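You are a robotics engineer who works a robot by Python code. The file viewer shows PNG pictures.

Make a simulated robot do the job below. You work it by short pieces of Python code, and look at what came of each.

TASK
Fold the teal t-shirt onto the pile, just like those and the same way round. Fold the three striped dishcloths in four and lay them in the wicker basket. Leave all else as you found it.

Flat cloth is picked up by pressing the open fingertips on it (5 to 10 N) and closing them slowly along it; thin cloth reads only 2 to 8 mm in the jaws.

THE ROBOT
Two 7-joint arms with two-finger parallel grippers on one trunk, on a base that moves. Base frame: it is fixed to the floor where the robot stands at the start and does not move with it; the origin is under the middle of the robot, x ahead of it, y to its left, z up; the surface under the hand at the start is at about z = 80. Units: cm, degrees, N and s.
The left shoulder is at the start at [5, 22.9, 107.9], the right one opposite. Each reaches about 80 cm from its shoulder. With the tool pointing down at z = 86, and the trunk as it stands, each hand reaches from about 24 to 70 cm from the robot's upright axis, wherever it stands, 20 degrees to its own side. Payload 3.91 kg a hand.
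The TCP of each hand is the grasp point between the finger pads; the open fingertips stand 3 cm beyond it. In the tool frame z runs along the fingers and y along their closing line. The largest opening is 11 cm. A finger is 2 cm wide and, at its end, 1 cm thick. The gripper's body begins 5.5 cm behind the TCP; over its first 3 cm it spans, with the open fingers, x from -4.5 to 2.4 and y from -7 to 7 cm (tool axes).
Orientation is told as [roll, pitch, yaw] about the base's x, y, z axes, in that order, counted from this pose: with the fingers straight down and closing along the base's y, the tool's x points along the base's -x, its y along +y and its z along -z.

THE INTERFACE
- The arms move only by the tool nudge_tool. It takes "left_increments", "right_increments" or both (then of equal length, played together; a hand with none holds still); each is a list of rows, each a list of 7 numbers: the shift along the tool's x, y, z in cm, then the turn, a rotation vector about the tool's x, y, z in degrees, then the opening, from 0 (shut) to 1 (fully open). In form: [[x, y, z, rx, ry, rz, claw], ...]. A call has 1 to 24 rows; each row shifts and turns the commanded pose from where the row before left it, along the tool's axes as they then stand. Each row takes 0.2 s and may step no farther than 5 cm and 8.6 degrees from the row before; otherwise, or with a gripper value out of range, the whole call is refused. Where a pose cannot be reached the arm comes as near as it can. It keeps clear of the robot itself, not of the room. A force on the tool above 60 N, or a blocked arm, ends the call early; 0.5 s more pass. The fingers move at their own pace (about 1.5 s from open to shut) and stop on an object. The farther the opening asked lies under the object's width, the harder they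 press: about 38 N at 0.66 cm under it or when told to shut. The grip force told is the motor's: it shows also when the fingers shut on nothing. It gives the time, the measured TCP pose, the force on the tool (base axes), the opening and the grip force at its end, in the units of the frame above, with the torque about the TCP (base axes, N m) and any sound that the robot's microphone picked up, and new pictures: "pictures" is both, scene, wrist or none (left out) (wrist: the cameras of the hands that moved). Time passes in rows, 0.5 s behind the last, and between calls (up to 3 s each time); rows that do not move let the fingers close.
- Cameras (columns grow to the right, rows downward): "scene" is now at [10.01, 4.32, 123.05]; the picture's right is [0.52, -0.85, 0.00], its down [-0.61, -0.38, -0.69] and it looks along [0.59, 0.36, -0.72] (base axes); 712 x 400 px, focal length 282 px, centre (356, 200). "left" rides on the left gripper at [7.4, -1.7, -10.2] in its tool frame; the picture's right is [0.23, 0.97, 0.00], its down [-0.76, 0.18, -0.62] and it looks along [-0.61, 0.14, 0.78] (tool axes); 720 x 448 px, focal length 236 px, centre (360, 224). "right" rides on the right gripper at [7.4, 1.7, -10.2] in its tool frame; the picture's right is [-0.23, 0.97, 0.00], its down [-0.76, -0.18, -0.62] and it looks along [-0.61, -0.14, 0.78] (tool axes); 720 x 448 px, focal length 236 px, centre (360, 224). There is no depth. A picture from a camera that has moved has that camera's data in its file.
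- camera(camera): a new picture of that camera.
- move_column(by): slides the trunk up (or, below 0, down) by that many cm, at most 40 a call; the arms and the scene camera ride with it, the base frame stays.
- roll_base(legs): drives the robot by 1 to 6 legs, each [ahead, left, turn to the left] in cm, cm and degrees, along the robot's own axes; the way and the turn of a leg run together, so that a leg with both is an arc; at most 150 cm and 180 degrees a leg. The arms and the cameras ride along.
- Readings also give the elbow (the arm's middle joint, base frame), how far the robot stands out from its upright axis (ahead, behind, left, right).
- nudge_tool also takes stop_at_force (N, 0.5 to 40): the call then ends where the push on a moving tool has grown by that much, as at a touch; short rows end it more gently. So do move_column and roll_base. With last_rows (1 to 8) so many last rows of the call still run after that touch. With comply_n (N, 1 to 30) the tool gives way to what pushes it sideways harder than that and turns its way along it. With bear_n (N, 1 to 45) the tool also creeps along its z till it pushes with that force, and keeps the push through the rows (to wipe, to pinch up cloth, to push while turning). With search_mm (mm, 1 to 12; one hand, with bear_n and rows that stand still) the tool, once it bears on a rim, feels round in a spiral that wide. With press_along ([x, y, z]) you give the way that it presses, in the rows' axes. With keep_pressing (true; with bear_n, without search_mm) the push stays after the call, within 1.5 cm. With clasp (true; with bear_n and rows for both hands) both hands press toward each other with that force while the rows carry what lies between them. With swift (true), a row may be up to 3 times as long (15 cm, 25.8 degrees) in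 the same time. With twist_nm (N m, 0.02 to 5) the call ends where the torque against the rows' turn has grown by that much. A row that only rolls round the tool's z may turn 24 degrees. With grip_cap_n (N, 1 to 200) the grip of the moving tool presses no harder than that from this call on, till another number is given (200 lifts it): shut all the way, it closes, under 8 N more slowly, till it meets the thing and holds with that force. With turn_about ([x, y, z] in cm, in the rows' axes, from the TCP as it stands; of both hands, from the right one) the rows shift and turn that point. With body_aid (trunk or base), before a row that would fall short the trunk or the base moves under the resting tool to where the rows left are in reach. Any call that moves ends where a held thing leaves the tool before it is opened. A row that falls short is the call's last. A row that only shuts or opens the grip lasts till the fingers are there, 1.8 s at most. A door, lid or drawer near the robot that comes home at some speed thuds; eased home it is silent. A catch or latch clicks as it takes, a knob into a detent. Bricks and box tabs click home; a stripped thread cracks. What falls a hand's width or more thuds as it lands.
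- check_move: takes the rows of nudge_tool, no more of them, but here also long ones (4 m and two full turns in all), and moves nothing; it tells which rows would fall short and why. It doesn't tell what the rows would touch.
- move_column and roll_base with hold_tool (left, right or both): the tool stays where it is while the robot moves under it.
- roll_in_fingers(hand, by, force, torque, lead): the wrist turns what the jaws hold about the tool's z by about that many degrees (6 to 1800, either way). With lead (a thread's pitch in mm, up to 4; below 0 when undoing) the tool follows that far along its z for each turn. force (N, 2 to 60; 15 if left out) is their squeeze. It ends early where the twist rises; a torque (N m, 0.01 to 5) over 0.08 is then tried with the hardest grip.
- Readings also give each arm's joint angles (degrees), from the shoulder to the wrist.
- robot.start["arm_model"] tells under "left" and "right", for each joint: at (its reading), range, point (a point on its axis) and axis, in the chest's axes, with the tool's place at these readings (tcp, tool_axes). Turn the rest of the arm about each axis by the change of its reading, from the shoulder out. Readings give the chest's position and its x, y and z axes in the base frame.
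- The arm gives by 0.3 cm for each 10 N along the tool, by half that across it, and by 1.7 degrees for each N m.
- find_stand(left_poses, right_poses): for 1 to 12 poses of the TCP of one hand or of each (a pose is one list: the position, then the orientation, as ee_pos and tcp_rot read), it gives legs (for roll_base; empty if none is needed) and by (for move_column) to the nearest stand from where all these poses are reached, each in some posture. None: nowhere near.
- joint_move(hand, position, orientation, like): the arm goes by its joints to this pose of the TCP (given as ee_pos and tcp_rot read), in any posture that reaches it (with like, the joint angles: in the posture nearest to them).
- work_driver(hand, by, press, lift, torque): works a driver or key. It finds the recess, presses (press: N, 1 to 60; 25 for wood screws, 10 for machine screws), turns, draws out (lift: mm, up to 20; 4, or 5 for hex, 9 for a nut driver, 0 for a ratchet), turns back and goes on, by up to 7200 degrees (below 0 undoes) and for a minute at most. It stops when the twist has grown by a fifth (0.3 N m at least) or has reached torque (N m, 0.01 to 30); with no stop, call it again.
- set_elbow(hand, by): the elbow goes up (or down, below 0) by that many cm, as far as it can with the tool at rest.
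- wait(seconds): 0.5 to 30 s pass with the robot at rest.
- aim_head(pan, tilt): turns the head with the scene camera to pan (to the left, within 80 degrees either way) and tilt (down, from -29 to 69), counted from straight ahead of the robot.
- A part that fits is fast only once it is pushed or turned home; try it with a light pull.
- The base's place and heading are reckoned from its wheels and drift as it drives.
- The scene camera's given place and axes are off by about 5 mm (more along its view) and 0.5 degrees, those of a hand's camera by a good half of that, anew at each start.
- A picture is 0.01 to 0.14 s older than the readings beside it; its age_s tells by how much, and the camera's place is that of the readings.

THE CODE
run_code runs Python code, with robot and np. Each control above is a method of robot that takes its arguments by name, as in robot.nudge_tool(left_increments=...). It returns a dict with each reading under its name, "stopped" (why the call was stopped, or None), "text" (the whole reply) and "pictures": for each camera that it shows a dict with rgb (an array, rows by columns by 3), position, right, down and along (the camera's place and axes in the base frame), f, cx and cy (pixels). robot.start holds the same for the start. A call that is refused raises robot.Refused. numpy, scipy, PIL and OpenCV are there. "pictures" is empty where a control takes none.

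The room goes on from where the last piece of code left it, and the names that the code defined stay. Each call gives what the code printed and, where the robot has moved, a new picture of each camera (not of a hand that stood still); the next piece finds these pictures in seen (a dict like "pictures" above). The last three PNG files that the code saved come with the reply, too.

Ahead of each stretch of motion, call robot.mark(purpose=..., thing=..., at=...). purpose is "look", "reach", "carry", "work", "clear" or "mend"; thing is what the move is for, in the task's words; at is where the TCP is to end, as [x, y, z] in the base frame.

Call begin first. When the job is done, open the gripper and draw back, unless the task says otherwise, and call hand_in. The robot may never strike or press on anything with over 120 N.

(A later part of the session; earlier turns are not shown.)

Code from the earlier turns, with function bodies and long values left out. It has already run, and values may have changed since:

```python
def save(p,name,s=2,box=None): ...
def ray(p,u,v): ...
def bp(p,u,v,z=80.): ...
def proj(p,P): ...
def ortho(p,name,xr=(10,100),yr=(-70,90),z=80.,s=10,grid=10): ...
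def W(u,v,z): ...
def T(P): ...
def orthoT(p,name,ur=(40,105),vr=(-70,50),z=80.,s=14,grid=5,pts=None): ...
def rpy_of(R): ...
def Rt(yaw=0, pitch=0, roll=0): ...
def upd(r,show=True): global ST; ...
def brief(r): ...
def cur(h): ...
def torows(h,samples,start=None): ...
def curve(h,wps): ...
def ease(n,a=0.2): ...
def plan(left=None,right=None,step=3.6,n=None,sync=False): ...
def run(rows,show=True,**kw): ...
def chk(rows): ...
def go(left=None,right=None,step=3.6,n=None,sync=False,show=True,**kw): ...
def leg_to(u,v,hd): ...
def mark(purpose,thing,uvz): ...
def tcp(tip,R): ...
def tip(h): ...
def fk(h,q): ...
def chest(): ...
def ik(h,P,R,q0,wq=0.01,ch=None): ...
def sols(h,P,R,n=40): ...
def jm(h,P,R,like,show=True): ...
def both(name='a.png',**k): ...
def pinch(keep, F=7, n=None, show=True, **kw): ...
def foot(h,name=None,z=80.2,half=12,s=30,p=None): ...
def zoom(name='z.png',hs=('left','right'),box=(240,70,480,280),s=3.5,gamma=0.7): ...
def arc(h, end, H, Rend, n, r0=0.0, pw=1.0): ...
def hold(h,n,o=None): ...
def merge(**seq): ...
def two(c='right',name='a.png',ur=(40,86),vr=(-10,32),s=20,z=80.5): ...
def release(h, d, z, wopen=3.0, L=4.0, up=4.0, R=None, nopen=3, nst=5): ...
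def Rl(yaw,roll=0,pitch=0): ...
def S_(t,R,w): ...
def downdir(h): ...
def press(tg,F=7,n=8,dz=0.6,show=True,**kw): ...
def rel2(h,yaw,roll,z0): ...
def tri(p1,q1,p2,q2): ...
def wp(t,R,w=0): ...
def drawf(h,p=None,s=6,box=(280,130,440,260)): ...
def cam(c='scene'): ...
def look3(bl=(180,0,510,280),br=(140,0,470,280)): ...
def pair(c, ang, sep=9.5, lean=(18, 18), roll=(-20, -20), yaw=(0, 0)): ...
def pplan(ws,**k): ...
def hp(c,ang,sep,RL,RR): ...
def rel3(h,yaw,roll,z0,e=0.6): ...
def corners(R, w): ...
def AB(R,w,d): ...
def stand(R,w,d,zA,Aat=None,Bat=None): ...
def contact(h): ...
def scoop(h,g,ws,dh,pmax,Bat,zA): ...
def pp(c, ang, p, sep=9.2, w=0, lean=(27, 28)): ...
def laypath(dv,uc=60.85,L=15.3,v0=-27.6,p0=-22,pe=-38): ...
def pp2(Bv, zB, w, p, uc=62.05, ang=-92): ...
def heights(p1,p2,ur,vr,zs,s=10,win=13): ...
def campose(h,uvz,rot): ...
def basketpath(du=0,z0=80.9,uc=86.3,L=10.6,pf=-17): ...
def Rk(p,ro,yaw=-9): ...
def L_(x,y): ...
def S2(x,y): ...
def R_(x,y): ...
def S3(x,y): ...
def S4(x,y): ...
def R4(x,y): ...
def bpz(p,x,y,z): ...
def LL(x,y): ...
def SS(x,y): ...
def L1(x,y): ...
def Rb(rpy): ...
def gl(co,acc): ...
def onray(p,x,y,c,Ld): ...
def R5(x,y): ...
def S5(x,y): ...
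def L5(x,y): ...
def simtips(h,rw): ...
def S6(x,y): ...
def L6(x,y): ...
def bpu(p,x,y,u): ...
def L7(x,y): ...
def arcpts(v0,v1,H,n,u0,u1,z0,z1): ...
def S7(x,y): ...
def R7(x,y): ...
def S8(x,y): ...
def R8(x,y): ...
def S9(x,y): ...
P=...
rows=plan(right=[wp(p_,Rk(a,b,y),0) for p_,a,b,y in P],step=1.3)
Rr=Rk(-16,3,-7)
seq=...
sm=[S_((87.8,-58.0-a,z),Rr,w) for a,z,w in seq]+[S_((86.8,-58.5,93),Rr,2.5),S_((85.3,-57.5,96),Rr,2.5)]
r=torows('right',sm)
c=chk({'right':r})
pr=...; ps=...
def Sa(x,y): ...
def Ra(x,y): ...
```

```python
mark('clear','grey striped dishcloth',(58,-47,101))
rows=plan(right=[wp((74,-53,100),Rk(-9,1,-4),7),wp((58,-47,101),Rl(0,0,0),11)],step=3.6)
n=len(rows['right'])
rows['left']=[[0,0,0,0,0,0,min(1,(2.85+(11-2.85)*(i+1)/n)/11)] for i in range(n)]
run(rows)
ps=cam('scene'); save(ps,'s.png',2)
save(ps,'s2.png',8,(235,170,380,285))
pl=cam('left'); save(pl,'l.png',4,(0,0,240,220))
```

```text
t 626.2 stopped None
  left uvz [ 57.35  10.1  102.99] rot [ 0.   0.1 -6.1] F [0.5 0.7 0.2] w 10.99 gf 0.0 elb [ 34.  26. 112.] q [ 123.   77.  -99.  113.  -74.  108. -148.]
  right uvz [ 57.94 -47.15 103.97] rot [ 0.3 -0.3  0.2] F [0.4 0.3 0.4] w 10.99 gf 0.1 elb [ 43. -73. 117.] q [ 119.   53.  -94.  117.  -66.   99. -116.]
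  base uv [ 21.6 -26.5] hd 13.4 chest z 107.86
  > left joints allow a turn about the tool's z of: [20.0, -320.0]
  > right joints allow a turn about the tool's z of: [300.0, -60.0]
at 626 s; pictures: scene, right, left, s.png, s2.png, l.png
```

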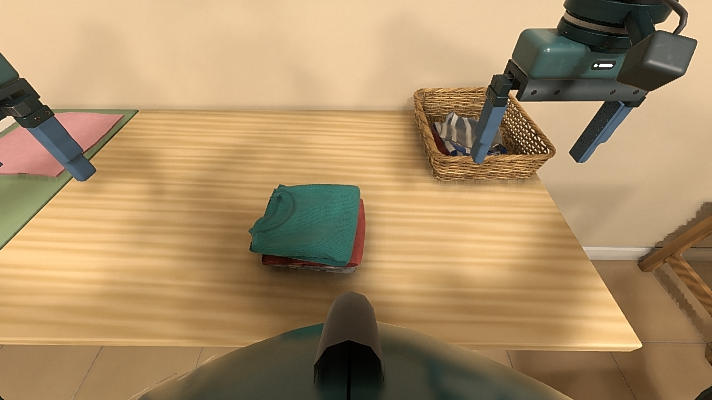

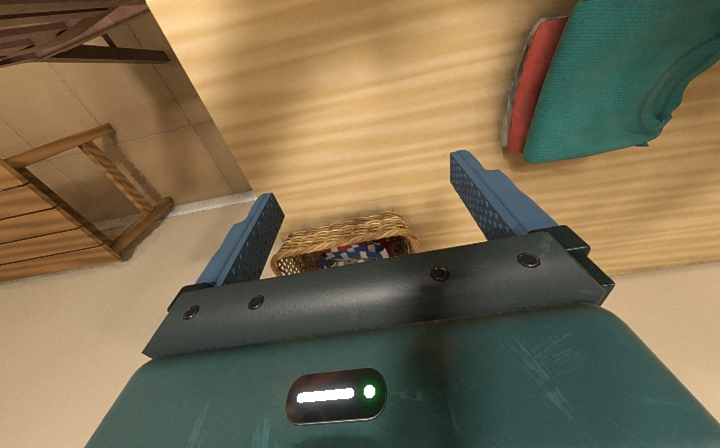

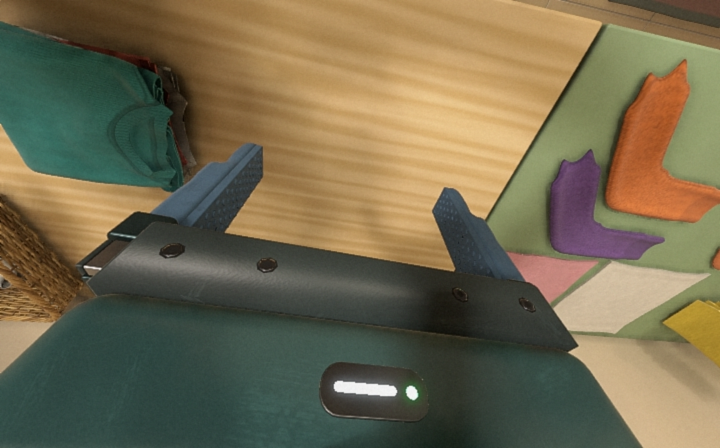

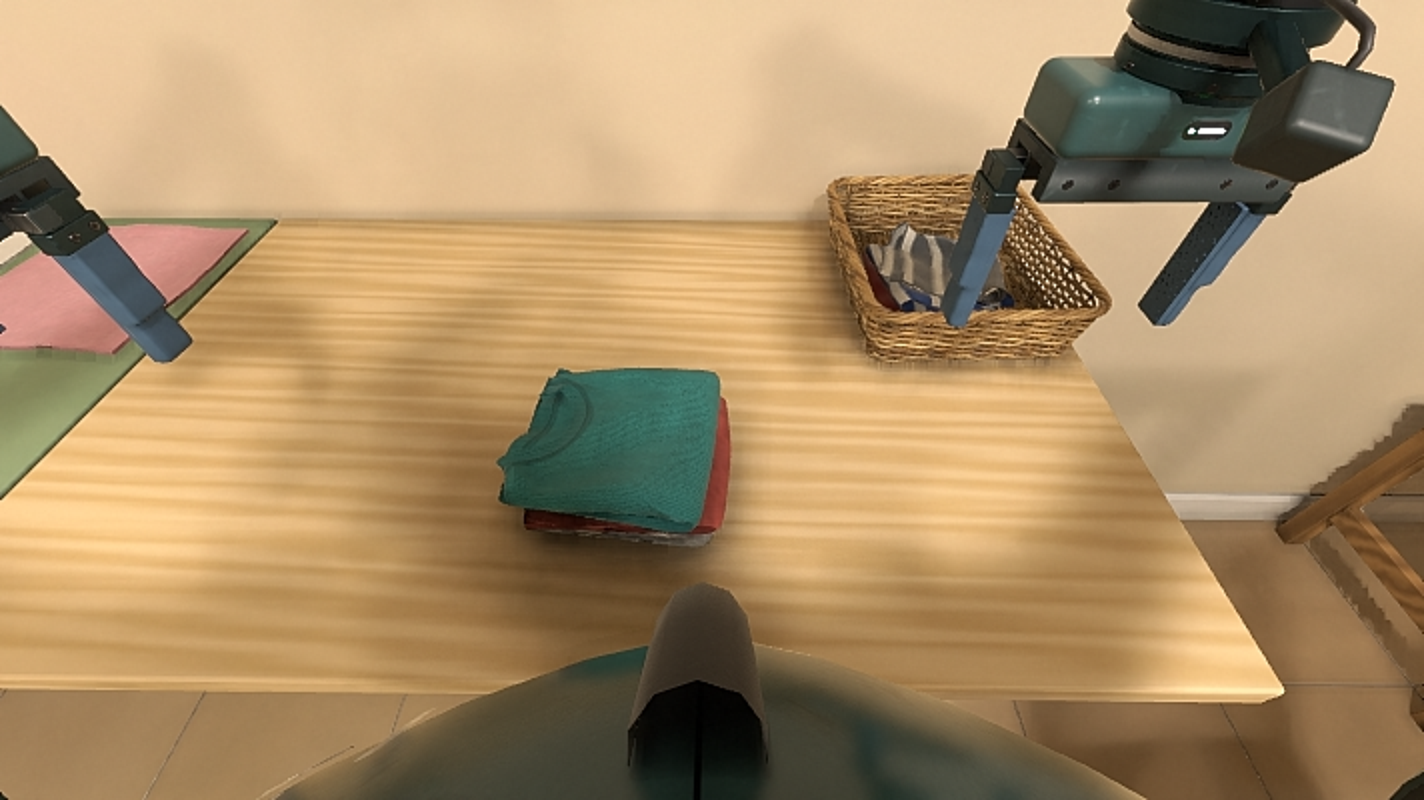

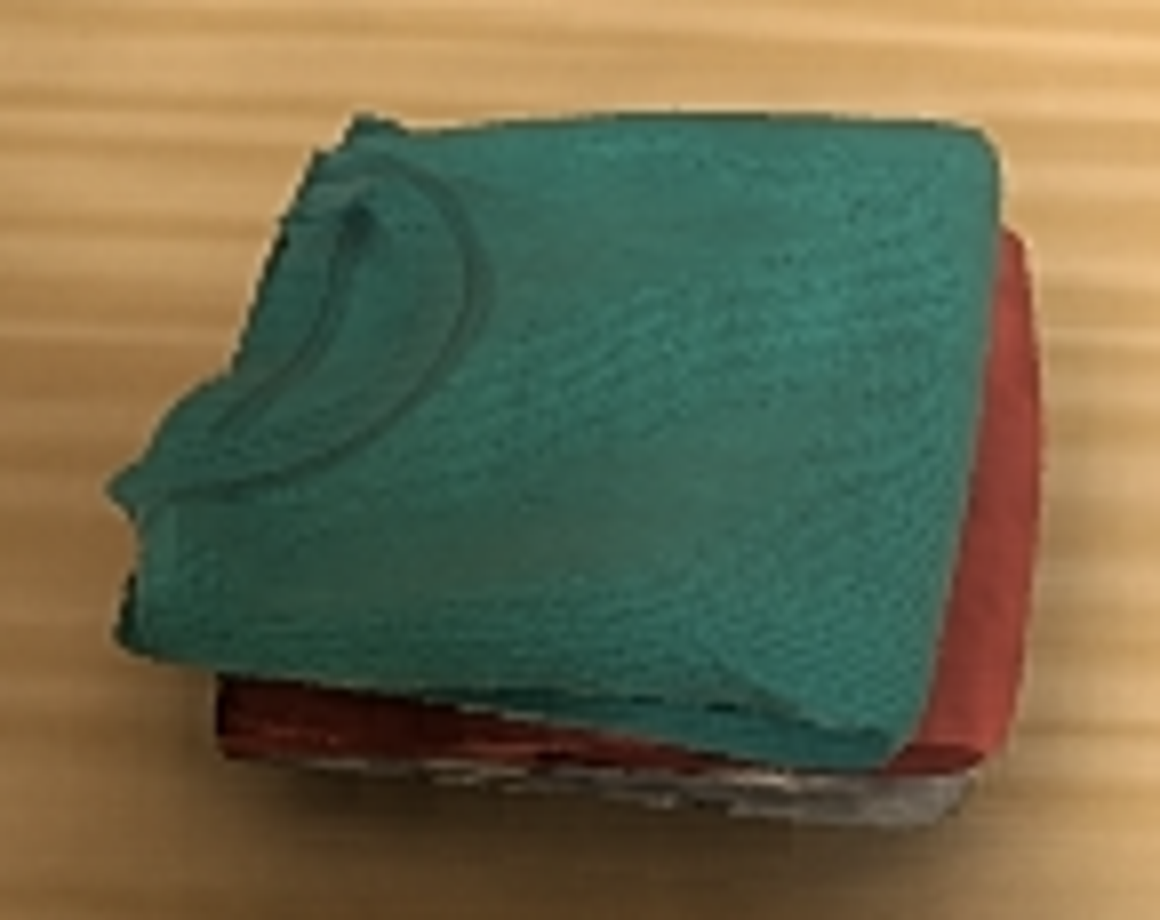

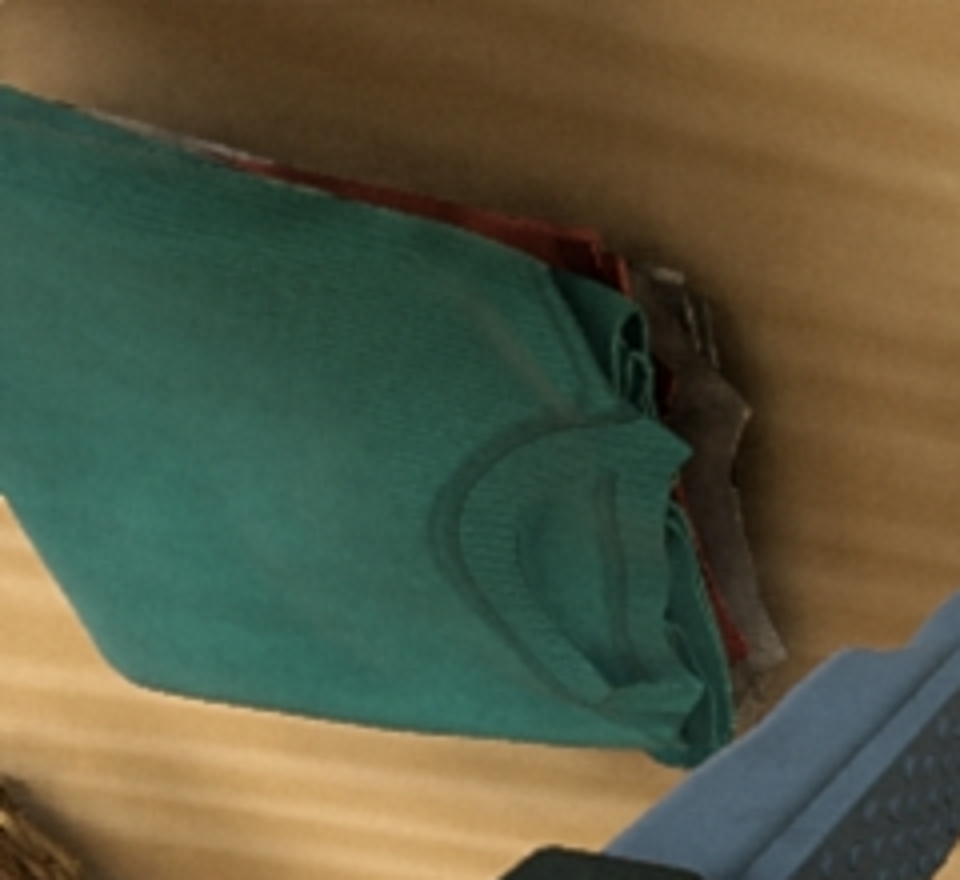

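Request:
hand_in()

```text
Handed in.
```

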